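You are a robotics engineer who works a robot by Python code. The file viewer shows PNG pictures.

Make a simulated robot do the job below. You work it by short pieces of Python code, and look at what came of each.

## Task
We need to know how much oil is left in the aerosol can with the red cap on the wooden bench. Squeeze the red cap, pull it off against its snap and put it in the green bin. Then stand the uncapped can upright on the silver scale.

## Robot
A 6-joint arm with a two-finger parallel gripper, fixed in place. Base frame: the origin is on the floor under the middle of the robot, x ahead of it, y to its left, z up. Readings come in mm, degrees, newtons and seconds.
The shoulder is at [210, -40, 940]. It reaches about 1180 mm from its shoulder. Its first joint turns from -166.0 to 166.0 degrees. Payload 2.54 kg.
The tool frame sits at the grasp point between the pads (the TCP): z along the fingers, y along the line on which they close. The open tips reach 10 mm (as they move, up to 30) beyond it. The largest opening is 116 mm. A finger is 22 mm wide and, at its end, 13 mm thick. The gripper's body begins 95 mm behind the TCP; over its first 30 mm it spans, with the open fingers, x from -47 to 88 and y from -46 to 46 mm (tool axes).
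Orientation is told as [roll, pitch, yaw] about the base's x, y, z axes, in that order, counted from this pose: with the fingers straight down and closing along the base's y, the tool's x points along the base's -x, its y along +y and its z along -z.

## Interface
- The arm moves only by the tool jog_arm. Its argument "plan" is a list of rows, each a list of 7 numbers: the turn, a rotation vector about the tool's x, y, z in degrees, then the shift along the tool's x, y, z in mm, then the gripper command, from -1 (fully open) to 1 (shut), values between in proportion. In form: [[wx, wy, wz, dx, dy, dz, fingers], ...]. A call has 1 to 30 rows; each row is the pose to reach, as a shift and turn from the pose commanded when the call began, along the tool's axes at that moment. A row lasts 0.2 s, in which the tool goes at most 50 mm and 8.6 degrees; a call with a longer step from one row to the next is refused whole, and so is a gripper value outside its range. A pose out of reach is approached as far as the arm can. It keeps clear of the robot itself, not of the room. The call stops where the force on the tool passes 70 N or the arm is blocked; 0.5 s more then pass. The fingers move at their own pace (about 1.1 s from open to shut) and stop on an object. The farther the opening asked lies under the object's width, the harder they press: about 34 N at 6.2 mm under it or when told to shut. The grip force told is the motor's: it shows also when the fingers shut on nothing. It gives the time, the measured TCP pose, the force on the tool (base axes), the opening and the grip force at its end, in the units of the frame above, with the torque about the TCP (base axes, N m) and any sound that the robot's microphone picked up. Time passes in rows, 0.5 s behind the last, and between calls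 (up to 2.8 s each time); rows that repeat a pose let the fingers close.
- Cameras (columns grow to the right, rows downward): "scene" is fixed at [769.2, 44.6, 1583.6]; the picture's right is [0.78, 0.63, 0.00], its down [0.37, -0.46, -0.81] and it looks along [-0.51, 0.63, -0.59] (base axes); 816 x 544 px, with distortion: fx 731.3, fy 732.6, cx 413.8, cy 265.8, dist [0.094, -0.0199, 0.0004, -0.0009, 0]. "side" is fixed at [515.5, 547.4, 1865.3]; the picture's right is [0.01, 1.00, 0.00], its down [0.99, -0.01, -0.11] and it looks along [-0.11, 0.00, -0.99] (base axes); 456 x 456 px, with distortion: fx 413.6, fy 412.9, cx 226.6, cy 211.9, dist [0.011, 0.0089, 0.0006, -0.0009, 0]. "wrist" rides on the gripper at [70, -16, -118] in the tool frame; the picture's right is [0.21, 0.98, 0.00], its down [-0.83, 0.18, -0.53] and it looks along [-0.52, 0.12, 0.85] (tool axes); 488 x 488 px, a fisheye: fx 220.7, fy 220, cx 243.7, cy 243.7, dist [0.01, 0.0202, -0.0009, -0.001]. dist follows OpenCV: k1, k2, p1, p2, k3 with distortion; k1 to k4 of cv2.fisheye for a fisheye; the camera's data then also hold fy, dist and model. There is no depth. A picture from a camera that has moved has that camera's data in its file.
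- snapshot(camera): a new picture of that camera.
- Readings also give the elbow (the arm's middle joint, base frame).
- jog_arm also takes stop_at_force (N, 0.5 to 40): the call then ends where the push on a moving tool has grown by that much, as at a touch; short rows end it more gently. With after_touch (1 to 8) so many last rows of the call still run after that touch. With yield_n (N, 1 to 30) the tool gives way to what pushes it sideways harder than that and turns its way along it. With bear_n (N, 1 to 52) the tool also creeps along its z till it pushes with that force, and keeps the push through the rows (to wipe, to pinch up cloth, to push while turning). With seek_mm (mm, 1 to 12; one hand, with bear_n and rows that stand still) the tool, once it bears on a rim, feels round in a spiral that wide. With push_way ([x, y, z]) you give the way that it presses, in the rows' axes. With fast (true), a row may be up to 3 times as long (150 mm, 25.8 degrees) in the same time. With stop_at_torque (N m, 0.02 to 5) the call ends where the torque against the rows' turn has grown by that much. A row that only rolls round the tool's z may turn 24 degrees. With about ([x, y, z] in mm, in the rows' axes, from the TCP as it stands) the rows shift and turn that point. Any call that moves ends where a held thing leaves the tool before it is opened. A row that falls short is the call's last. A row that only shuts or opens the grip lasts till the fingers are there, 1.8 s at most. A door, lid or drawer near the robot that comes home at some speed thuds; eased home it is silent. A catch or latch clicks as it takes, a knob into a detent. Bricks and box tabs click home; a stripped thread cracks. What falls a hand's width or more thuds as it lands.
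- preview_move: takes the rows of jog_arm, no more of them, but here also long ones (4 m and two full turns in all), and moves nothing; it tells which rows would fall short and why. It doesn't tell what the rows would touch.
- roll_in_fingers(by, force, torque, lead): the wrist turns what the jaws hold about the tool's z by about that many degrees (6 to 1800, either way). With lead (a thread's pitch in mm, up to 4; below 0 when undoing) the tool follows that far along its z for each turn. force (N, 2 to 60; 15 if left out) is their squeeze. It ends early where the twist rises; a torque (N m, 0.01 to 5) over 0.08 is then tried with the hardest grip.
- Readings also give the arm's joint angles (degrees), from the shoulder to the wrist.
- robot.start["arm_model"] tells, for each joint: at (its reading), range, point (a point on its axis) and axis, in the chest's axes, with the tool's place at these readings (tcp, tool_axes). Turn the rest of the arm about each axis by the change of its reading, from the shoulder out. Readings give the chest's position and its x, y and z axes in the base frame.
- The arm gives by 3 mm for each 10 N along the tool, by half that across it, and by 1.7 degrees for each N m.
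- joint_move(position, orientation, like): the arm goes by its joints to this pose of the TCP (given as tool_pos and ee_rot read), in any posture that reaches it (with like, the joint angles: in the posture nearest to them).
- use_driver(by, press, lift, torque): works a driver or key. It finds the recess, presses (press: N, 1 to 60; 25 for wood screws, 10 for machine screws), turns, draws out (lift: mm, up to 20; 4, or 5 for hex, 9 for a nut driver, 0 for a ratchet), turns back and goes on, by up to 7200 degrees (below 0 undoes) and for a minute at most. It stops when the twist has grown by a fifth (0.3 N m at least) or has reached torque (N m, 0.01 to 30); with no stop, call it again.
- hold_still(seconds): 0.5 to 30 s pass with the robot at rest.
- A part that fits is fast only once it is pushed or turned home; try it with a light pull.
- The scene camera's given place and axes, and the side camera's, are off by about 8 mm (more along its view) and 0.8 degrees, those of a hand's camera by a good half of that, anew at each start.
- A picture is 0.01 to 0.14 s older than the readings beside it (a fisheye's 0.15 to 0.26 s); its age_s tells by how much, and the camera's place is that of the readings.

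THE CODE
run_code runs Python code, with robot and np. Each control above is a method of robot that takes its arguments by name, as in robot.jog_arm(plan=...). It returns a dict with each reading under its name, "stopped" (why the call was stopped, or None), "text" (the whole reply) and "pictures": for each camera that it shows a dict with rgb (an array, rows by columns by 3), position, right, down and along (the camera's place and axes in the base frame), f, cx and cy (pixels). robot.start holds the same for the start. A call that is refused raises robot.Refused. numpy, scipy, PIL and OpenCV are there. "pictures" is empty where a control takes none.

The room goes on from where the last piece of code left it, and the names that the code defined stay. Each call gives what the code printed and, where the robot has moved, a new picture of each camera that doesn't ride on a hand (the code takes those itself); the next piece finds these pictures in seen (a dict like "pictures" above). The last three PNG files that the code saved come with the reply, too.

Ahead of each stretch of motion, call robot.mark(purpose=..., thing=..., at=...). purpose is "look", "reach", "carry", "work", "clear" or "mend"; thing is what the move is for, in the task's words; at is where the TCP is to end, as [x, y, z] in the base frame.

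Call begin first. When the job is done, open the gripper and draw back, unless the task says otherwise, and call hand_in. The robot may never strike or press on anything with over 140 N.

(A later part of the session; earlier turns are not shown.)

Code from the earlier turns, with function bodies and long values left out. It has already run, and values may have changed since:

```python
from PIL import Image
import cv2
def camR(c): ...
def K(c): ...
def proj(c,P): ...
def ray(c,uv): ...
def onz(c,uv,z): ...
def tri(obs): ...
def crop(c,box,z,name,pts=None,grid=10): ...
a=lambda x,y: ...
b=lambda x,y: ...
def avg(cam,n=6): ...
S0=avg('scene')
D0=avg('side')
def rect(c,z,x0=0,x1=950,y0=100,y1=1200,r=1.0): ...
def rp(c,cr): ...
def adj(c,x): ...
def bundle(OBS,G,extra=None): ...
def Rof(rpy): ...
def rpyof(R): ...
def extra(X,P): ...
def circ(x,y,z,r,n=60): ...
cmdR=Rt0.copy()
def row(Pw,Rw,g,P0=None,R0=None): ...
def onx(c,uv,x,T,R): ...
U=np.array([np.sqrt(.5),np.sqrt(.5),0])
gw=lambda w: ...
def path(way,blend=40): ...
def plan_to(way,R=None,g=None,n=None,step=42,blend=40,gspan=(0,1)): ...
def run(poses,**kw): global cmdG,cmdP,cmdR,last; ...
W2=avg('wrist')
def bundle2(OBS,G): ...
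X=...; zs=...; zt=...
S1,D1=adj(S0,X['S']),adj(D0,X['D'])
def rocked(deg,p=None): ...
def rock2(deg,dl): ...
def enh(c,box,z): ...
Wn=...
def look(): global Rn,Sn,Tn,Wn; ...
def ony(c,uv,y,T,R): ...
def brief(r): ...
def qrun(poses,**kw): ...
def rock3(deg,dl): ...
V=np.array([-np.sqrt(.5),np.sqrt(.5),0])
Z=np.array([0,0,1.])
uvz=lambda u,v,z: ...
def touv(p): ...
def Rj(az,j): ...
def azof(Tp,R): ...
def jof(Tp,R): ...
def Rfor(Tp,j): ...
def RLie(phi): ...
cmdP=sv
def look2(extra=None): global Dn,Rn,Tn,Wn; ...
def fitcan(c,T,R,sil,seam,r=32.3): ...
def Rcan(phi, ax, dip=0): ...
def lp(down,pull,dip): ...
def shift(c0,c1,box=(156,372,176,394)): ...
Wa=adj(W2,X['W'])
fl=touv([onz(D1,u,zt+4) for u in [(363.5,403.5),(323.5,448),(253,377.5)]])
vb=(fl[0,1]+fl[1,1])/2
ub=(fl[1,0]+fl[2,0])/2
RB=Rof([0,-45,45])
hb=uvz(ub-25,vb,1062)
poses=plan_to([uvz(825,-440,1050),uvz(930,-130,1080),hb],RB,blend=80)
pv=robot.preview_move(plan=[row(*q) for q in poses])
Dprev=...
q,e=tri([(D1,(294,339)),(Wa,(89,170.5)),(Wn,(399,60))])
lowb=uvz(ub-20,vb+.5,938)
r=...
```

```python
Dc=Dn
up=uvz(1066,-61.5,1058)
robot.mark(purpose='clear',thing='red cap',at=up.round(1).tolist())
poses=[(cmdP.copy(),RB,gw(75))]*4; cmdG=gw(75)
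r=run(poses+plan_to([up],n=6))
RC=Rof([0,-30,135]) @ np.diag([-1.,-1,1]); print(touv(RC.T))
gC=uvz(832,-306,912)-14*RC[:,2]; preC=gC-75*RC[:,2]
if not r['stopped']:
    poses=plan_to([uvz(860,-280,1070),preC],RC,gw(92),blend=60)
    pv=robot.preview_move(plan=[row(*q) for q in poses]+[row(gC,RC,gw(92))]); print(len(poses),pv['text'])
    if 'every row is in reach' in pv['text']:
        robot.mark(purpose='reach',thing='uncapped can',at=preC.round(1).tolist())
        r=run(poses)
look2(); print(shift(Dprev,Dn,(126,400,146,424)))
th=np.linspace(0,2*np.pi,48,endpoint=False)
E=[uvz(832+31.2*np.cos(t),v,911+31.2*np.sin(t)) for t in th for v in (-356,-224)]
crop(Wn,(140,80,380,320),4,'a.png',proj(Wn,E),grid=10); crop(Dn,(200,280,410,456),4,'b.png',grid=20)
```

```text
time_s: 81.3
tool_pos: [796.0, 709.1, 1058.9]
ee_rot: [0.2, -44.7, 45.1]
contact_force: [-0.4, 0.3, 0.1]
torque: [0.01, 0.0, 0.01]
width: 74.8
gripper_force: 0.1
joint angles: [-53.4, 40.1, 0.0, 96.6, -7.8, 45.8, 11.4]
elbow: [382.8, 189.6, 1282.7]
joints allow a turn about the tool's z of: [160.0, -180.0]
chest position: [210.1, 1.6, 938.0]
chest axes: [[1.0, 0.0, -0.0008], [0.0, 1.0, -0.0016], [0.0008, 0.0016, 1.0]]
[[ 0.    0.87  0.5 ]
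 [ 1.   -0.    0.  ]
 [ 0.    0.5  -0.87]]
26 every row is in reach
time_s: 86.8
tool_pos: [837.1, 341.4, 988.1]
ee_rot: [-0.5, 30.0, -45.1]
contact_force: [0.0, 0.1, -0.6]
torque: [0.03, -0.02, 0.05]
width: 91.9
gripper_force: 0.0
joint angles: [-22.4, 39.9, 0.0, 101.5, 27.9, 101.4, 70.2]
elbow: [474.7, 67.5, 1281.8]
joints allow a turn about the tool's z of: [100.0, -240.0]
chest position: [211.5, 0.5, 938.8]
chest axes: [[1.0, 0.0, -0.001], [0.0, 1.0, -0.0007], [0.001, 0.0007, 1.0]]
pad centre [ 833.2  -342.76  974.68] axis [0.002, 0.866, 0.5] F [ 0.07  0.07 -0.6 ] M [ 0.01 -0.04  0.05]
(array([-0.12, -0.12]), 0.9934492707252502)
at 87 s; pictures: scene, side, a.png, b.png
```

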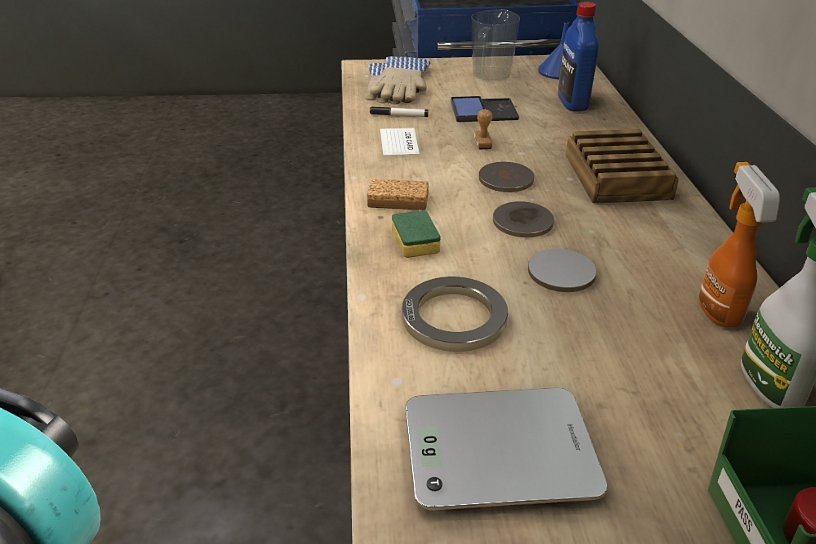

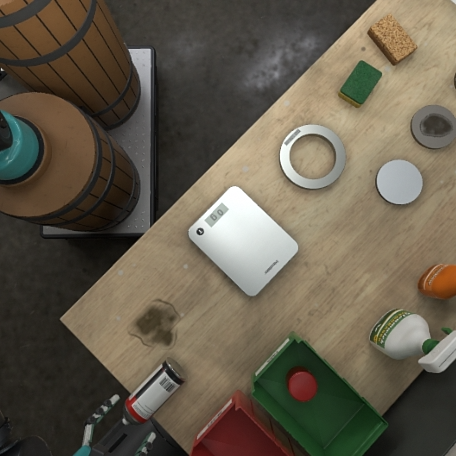

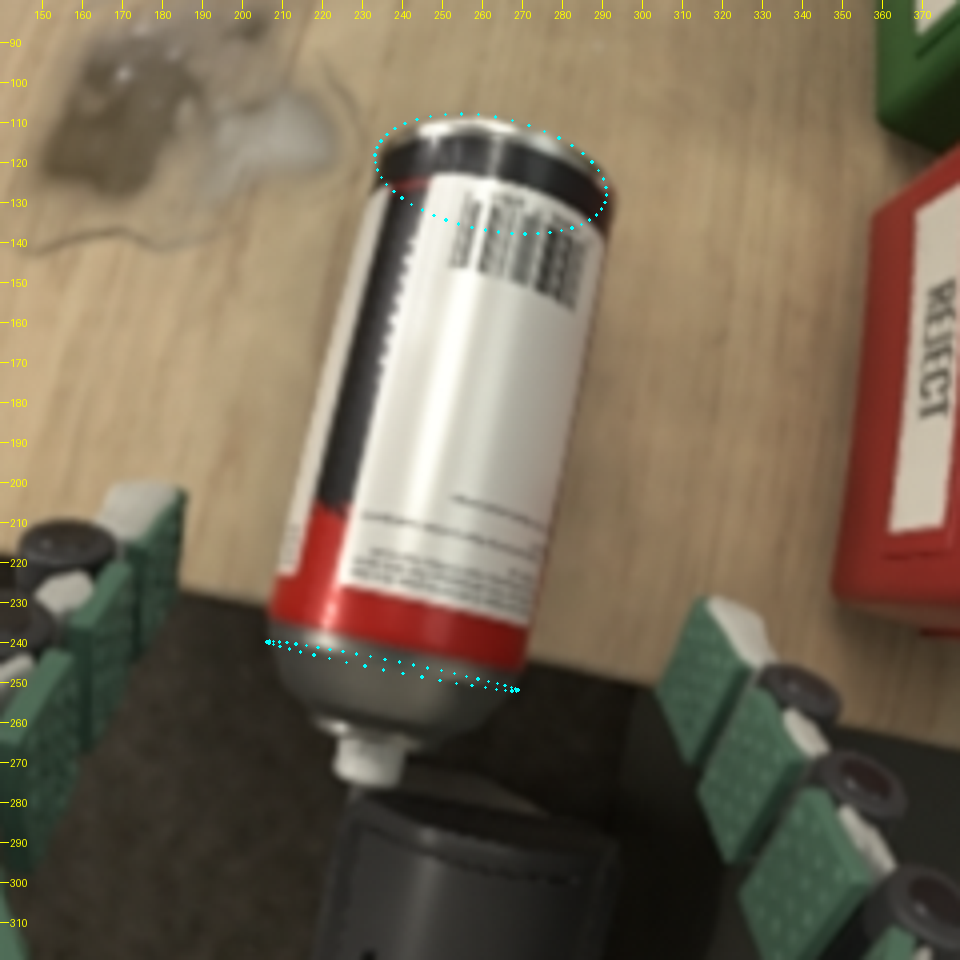

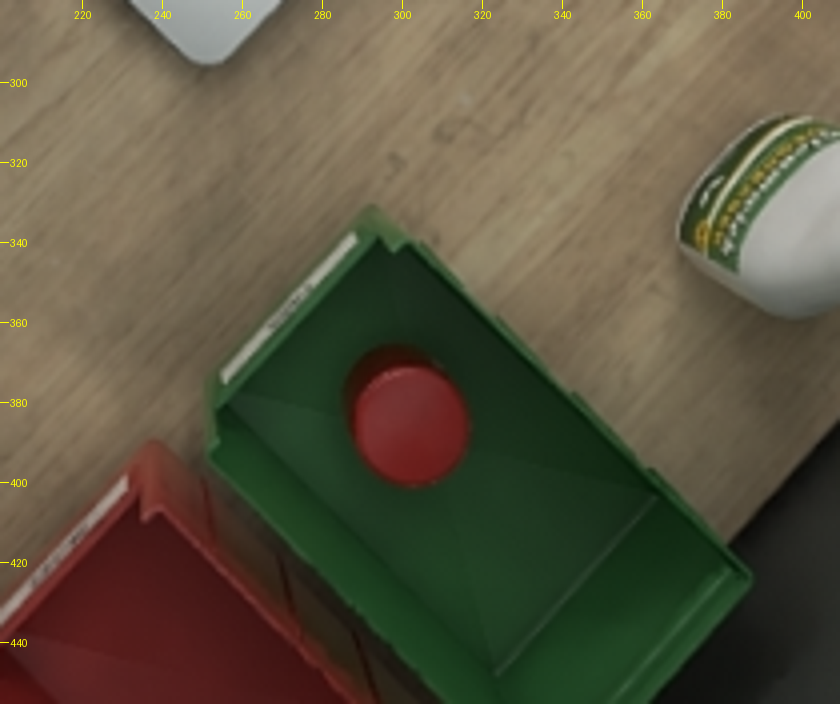

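```python
robot.mark(purpose='reach',thing='uncapped can',at=gC.round(1).tolist())
r=run(plan_to([gC+1.5*Z],g=gw(80),n=6))
if not r['stopped'] and np.linalg.norm(r['contact_force'])<2.5:
    r=run([(cmdP,cmdR,1.)])
look2(); crop(Wn,(100,40,420,400),3,'a.png',proj(Wn,E),grid=20)
Tg,Rg,Wg=Tn,Rn,Wn
axc=Rg.T@V; base=Rg.T@(uvz(832.7,-224.5,911)-Tg); print(axc,base)
sc=np.array([onz(D1,b(*u),zs) for u in [(703,548),(557,697),(755,897),(904,745)]]); SC=sc.mean(0); print(SC)
RS=Rof([0,-60,60]); print(RS@axc)
put=SC+4*U-RS@base; hv=put+20*Z
e1=np.array([0,1.,0]); e2=np.cross(axc,e1)
cp=np.array([base-axc*h+32*(np.cos(t)*e1+np.sin(t)*e2) for t in th for h in (0,130)])
poses=plan_to([cmdP+110*Z+20*V,hv+45*Z,hv],RS,blend=70)
for Tp,R,_ in poses:
    q=touv(Tp+cp@R.T); print(q[q[:,2].argmin()],jof(Tp,R))
print(len(poses),robot.preview_move(plan=[row(*q) for q in poses[:30]])['text'])
```

```text
time_s: 88.3
tool_pos: [810.9, 367.7, 925.2]
ee_rot: [-0.3, 30.0, -45.1]
contact_force: [0.1, 0.1, 0.6]
torque: [0.01, 0.02, -0.01]
width: 80.2
gripper_force: 0.2
joint angles: [-25.0, 40.6, 0.0, 110.7, 28.4, 100.1, 72.5]
elbow: [474.2, 82.0, 1275.0]
joints allow a turn about the tool's z of: [100.0, -240.0]
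chest position: [211.4, 0.6, 938.8]
chest axes: [[1.0, -0.0001, -0.001], [0.0001, 1.0, -0.0008], [0.001, 0.0008, 1.0]]
time_s: 89.7
tool_pos: [811.9, 367.5, 926.2]
ee_rot: [-0.1, 30.1, -45.0]
contact_force: [-1.0, -0.2, -0.7]
mean force: [-0.19, -0.12, 0.19]
torque: [0.04, 0.08, 0.02]
width: 65.1
gripper_force: 33.3
joint angles: [-25.0, 40.5, 0.0, 110.6, 28.5, 99.9, 72.4]
elbow: [474.2, 82.0, 1275.0]
joints allow a turn about the tool's z of: [100.0, -240.0]
chest position: [211.4, 0.6, 938.8]
chest axes: [[1.0, 0.0, -0.001], [0.0, 1.0, -0.0008], [0.001, 0.0008, 1.0]]
pad centre [ 833.93 -306.46  912.79] axis [0.0, 0.865, 0.502] F [-0.22  0.05  0.19] M [0.08 0.03 0.02]
[0.87 0.   0.5 ] [70.01 -1.16 58.16]
[469.21 580.89 896.03]
[ 0.  0. -1.]
[ 830.67 -223.23  879.44] [28.34 99.68 72.21]
[ 830.16 -222.91  882.96] [27.93 99.19 71.33]
[ 829.36 -222.4   888.77] [27.26 98.36 69.89]
[ 828.33 -221.77  896.8 ] [26.36 97.2  67.91]
[ 823.   -221.48  906.84] [25.26 95.68 65.44]
[ 821.81 -220.96  918.86] [24.01 93.82 62.53]
[ 820.4  -219.36  932.48] [22.66 91.59 59.31]
[ 813.79 -214.27  945.81] [21.24 88.9  56.04]
[ 809.78 -202.51  955.81] [19.74 85.75 52.94]
[ 804.61 -186.09  960.07] [18.13 82.21 50.04]
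[ 795.23 -169.05  959.15] [16.4  78.4  47.26]
[ 790.11 -149.77  955.83] [14.51 74.41 44.61]
[ 781.87 -131.9   952.7 ] [12.46 70.3  42.13]
[ 778.19 -112.03  949.99] [10.21 66.16 39.85]
[775.23 -91.96 947.93] [ 7.74 62.08 37.82]
[769.58 -74.26 946.53] [ 5.05 58.12 36.05]
[768.16 -54.45 945.85] [ 2.15 54.36 34.56]
[767.3  -34.89 945.92] [-0.92 50.87 33.32]
[763.76 -18.57 946.66] [-4.09 47.68 32.31]
[763.84  -0.31 947.96] [-7.29 44.82 31.48]
[764.12  17.05 949.54] [-10.41  42.29  30.79]
[764.5   33.26 950.27] [-13.35  40.1   30.19]
[762.15  44.75 949.38] [-16.    38.22  29.62]
[762.97  56.55 945.28] [-18.16  36.61  28.91]
[765.04  61.49 936.33] [-19.09  35.07  27.22]
[768.01  60.62 927.48] [-18.87  33.65  24.75]
[770.18  59.97 921.14] [-18.58  32.61  22.84]
[765.55  53.72 917.32] [-18.37  31.99  21.65]
[715.63  70.69 915.97] [-18.28  31.77  21.24]
29 every row is in reach
at 90 s; pictures: scene, side, b.png, a.png
```

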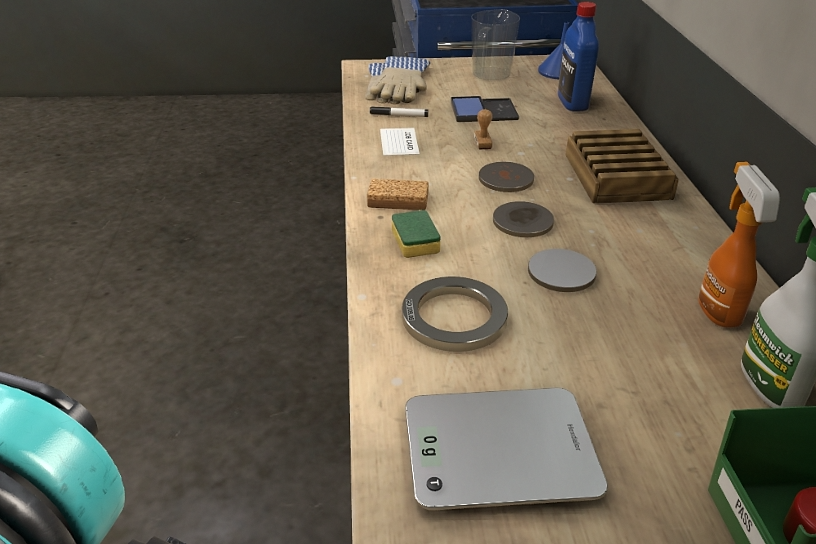

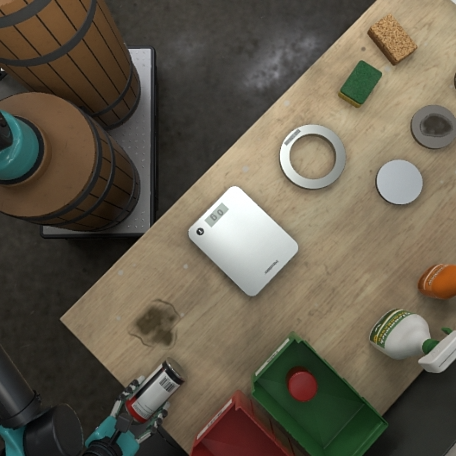

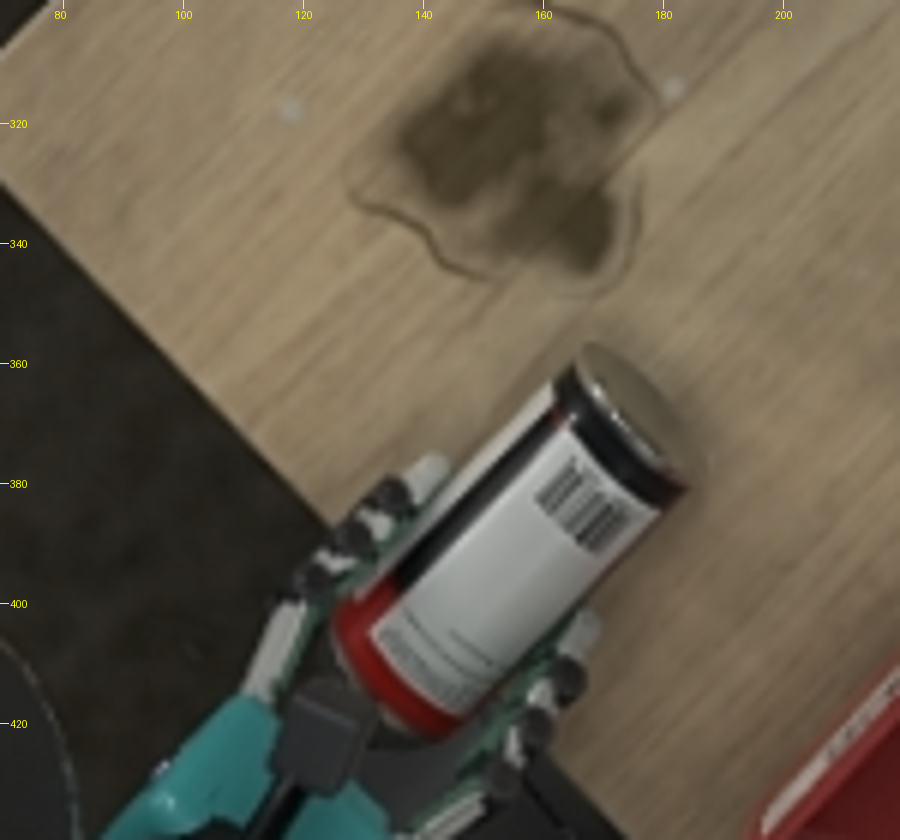

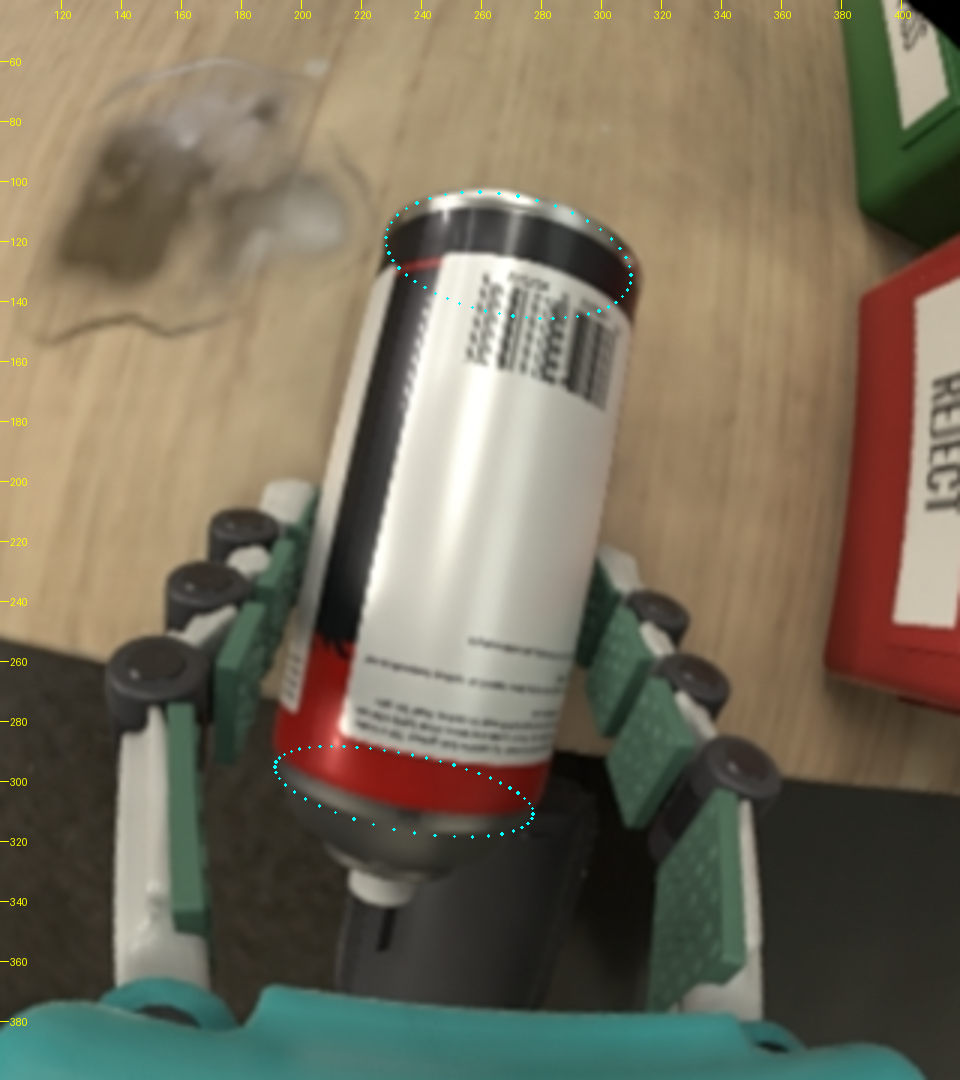

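```python
robot.mark(purpose='carry',thing='uncapped can',at=put.round(1).tolist())
r=run(poses); look2()
print('can axis',Rn@axc,'base',Tn+Rn@base,'slip',shift(Wg,Wn,(250,120,305,180)),shift(Wg,Wn,(205,245,280,310)))
Sn=avg('scene'); crop(Wn,(100,40,420,400),3,'a.png',grid=20); crop(Sn,(370,280,650,530),4,'b.png',grid=20)
```

```text
time_s: 95.8
tool_pos: [464.4, 570.3, 1005.8]
ee_rot: [0.3, -59.8, 59.7]
contact_force: [-0.3, 0.0, -3.0]
torque: [-0.05, 0.02, 0.02]
width: 65.1
gripper_force: 33.3
joint angles: [-70.9, 5.8, 0.0, 129.4, -17.7, 31.9, 20.8]
elbow: [226.3, 2.7, 1380.5]
joints allow a turn about the tool's z of: [150.0, -190.0]
chest position: [211.1, 0.8, 938.9]
chest axes: [[1.0, 0.0, -0.0006], [0.0, 1.0, -0.0009], [0.0006, 0.0009, 1.0]]
pad centre [744.58  78.36 998.  ] axis [-0.487, -0.128, -0.864] F [-0.21  0.21 -3.  ] M [-0.02  0.05  0.02]
can axis [-0.  0. -1.] base [472.73 582.86 916.03] slip (array([-0.12,  0.  ]), 0.6854662895202637) (array([ 0.88, -0.5 ]), 0.6347491145133972)
at 96 s; pictures: scene, side, a.png, b.png
```

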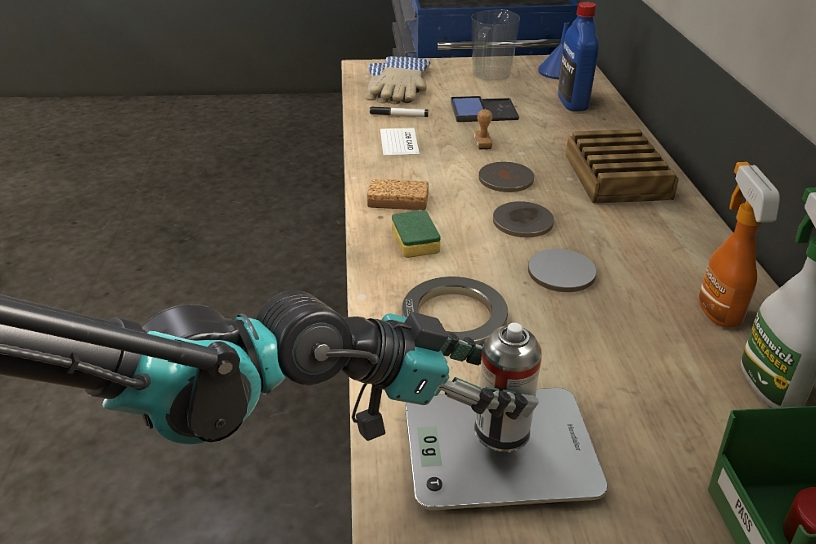

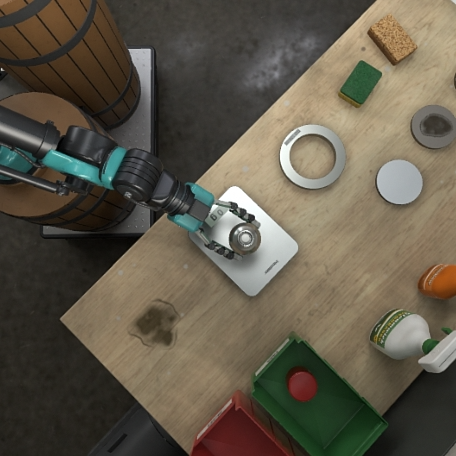

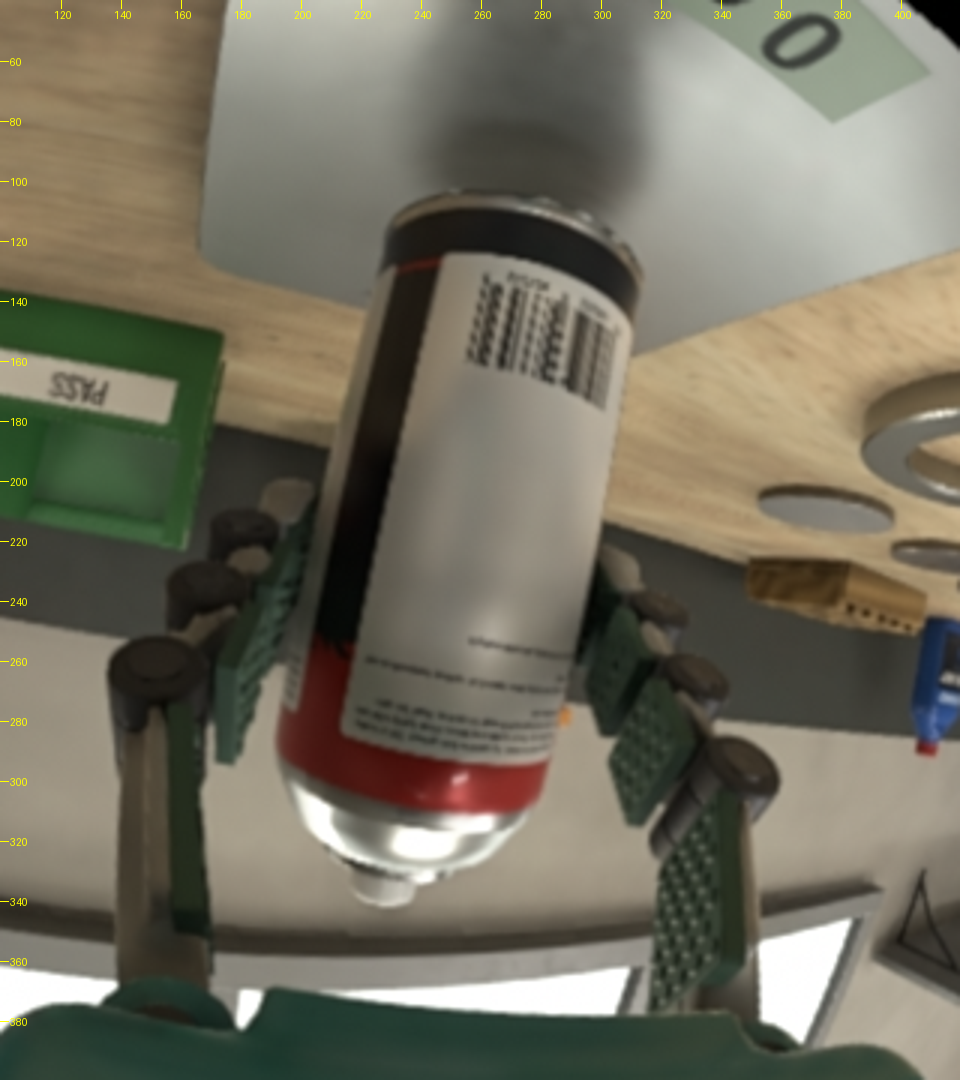

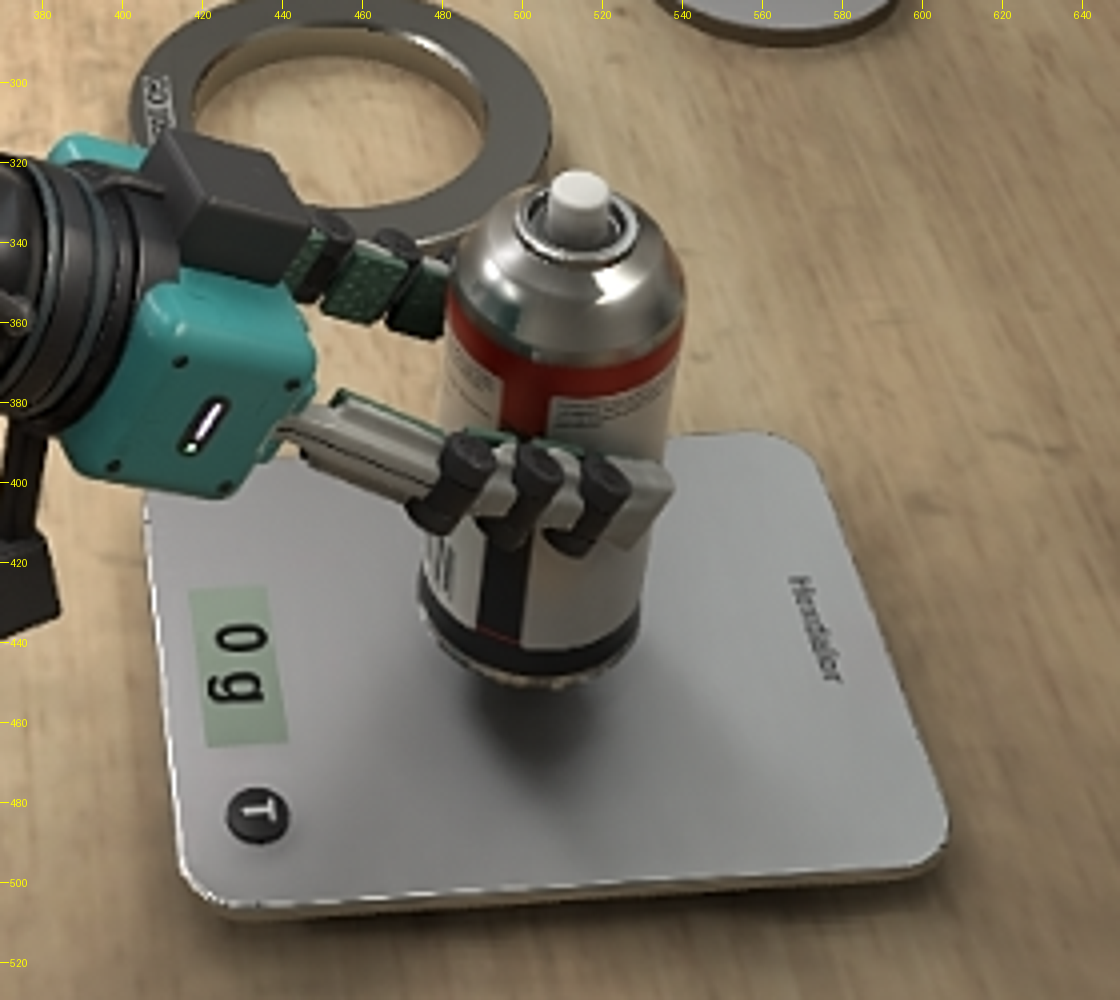

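```python
robot.mark(purpose='carry',thing='uncapped can',at=put.round(1).tolist())
r=run([(cmdP-d*Z,RS,1.) for d in (3,7.5,12,15,17,18.5,20,21.5,23,24.5)],stop_at_force=4); look2()
print('base',Tn+Rn@base)
Sn=avg('scene'); crop(Wn,(100,40,420,400),2,'a.png',grid=20); crop(Sn,(370,280,650,530),3,'b.png',grid=20)
```

```text
time_s: 98.3
tool_pos: [464.2, 571.2, 986.9]
ee_rot: [0.5, -59.6, 59.7]
contact_force: [-0.2, -1.1, -1.5]
torque: [-0.01, -0.01, -0.01]
width: 65.1
gripper_force: 33.8
joint angles: [-70.8, 8.0, 0.0, 132.9, -17.6, 32.0, 20.7]
elbow: [230.2, 21.7, 1380.0]
joints allow a turn about the tool's z of: [150.0, -190.0]
chest position: [211.0, 0.8, 938.9]
chest axes: [[1.0, 0.0, -0.0006], [0.0, 1.0, -0.0009], [0.0006, 0.0009, 1.0]]
stopped in row 10: the force on the tool changed by as much as was asked; the commanded pose now lies on the row's line, as far along as the tool got
STOPPED stopped in row 10: the force on the tool changed by as much as was asked; the commanded pose now lies on the row's line, as far along as the tool got
pad centre [745.03  79.18 979.06] axis [-0.489, -0.128, -0.863] F [-0.92 -0.64 -1.5 ] M [-0.01  0.   -0.01]
base [472.2  583.6  897.08]
at 98 s; pictures: scene, side, a.png, b.png
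```

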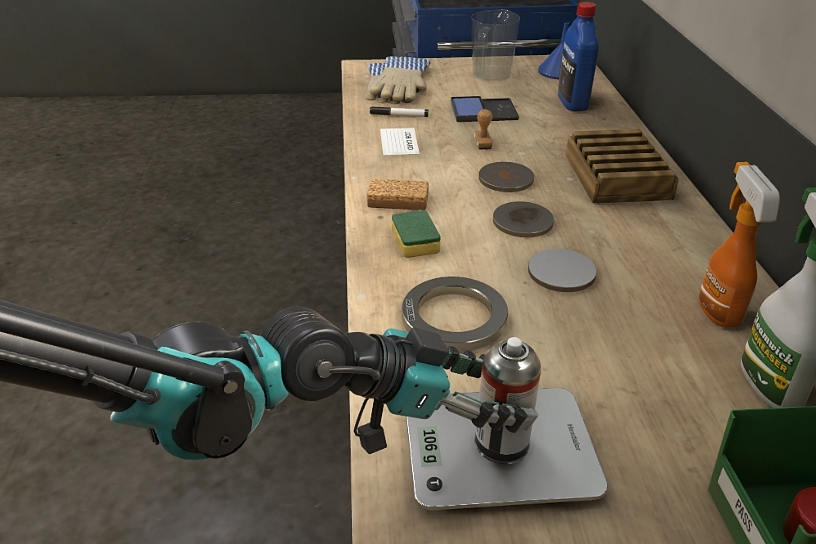

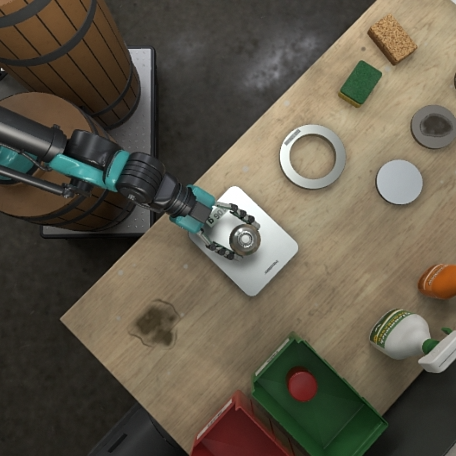

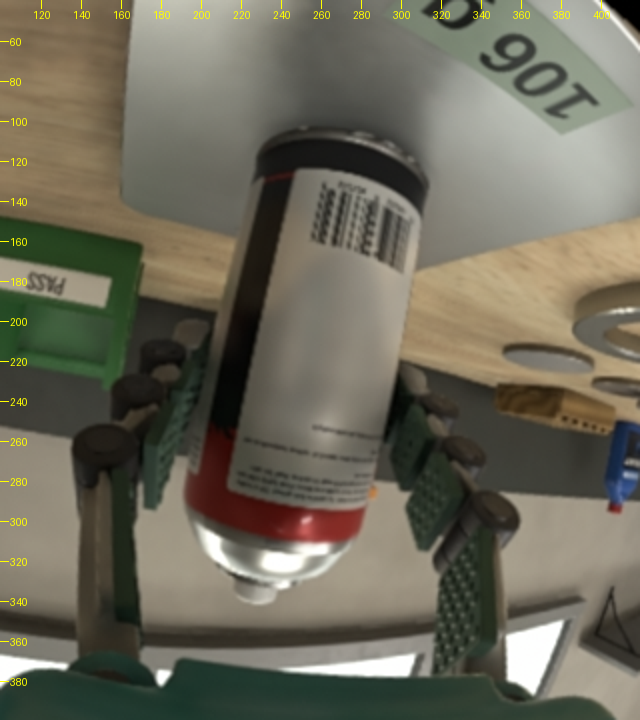

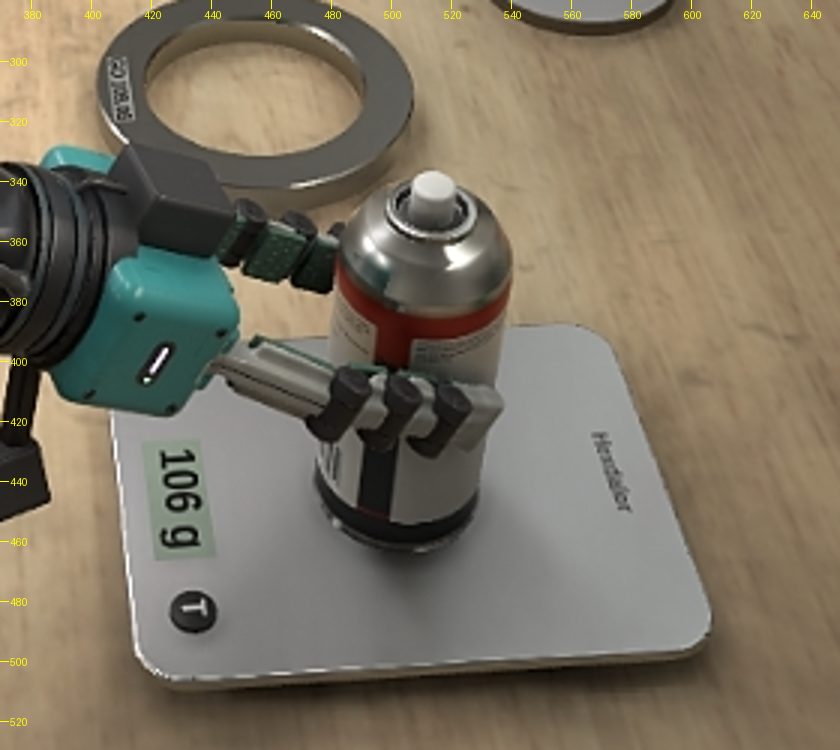

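```python
p0=cmdP.copy(); end=p0-110*RS[:,2]+90*Z
poses=[(p0,RS,-1.)]*4; cmdG=-1.
poses+=plan_to([p0-80*RS[:,2],end],n=8)
pv=robot.preview_move(plan=[row(*q) for q in poses]); print(pv['text'])
if 'every row is in reach' in pv['text']:
    robot.mark(purpose='clear',thing='uncapped can',at=end.round(1).tolist())
    r=run(poses)
Sn=avg('scene'); Dn=avg('side'); crop(Sn,(370,280,650,530),3,'b.png',grid=0)
df=lambda p,q:np.clip(np.abs(p['rgb'].astype(int)-q['rgb'].astype(int))*3,0,255).astype(np.uint8)
im=Image.new('RGB',(816+456,544)); im.paste(Image.fromarray(df(Sn,S0)),(0,0)); im.paste(Image.fromarray(df(Dn,D0)),(816,0)); im.save('c.png')
```

```text
every row is in reach
time_s: 102.6
tool_pos: [420.8, 488.4, 1131.5]
ee_rot: [0.5, -59.6, 59.8]
contact_force: [1.2, 0.4, 0.3]
torque: [0.0, -0.01, 0.0]
width: 115.5
gripper_force: 0.0
joint angles: [-73.2, -15.6, 0.0, 106.6, -21.1, 32.8, 24.8]
elbow: [176.2, -155.8, 1370.7]
joints allow a turn about the tool's z of: [140.0, -190.0]
chest position: [211.0, 0.2, 938.9]
chest axes: [[1.0, 0.0, -0.0005], [0.0, 1.0, -0.0003], [0.0005, 0.0003, 1.0]]
at 103 s; pictures: scene, side, b.png, c.png
```

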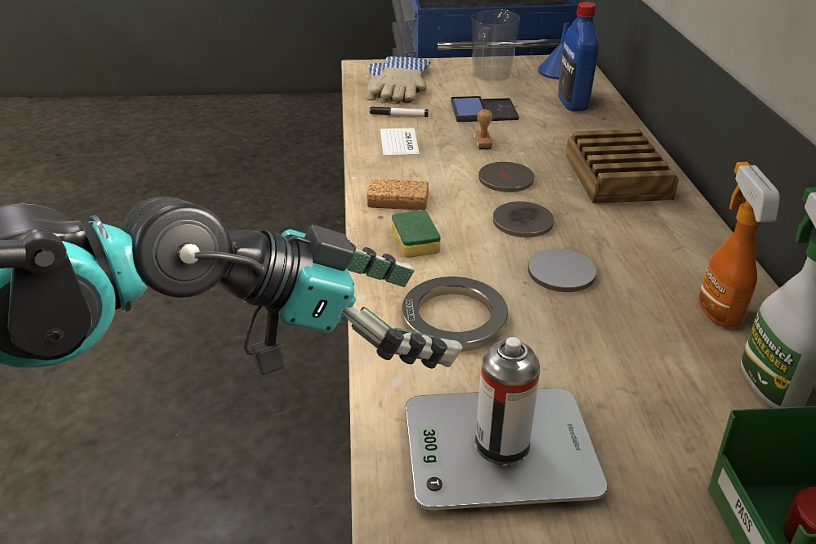

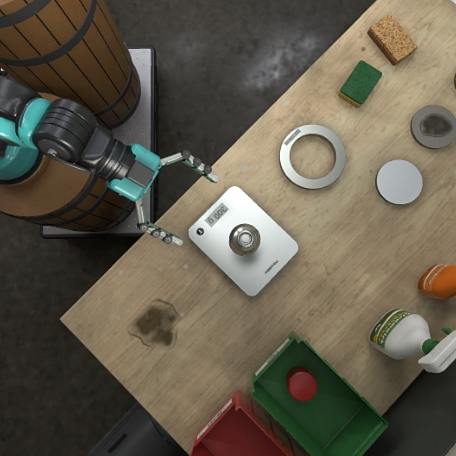

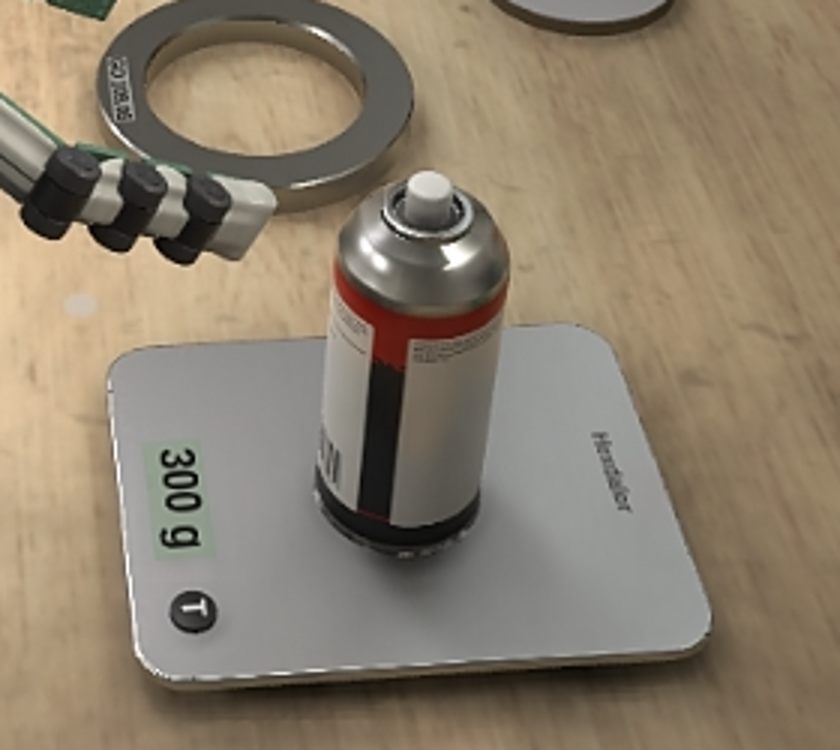

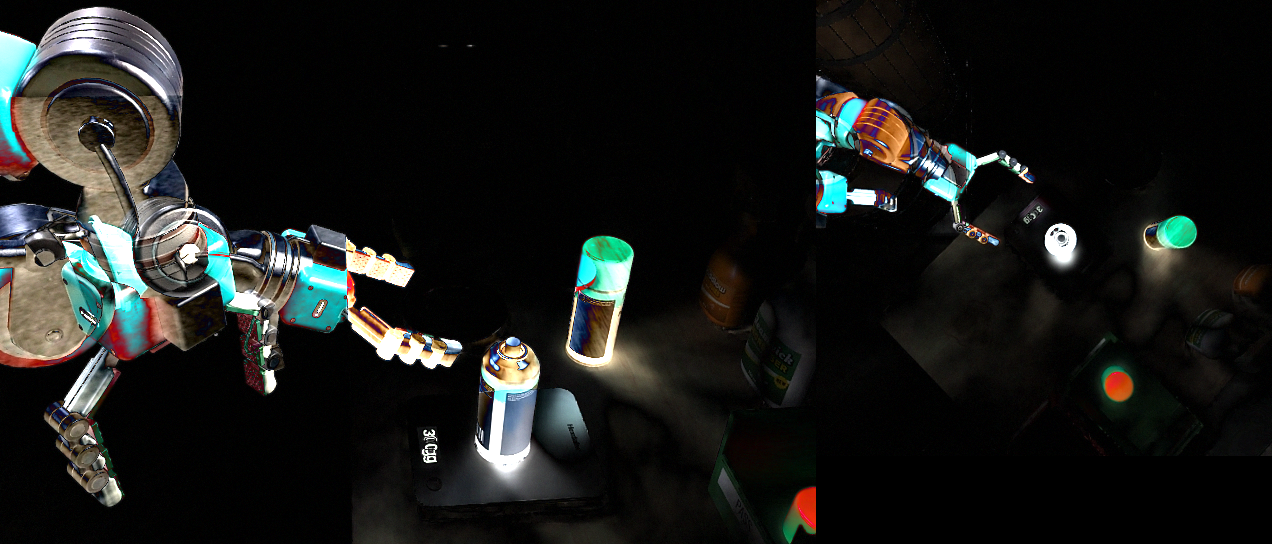

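Request:
hand_in()

```text
Handed in.
```

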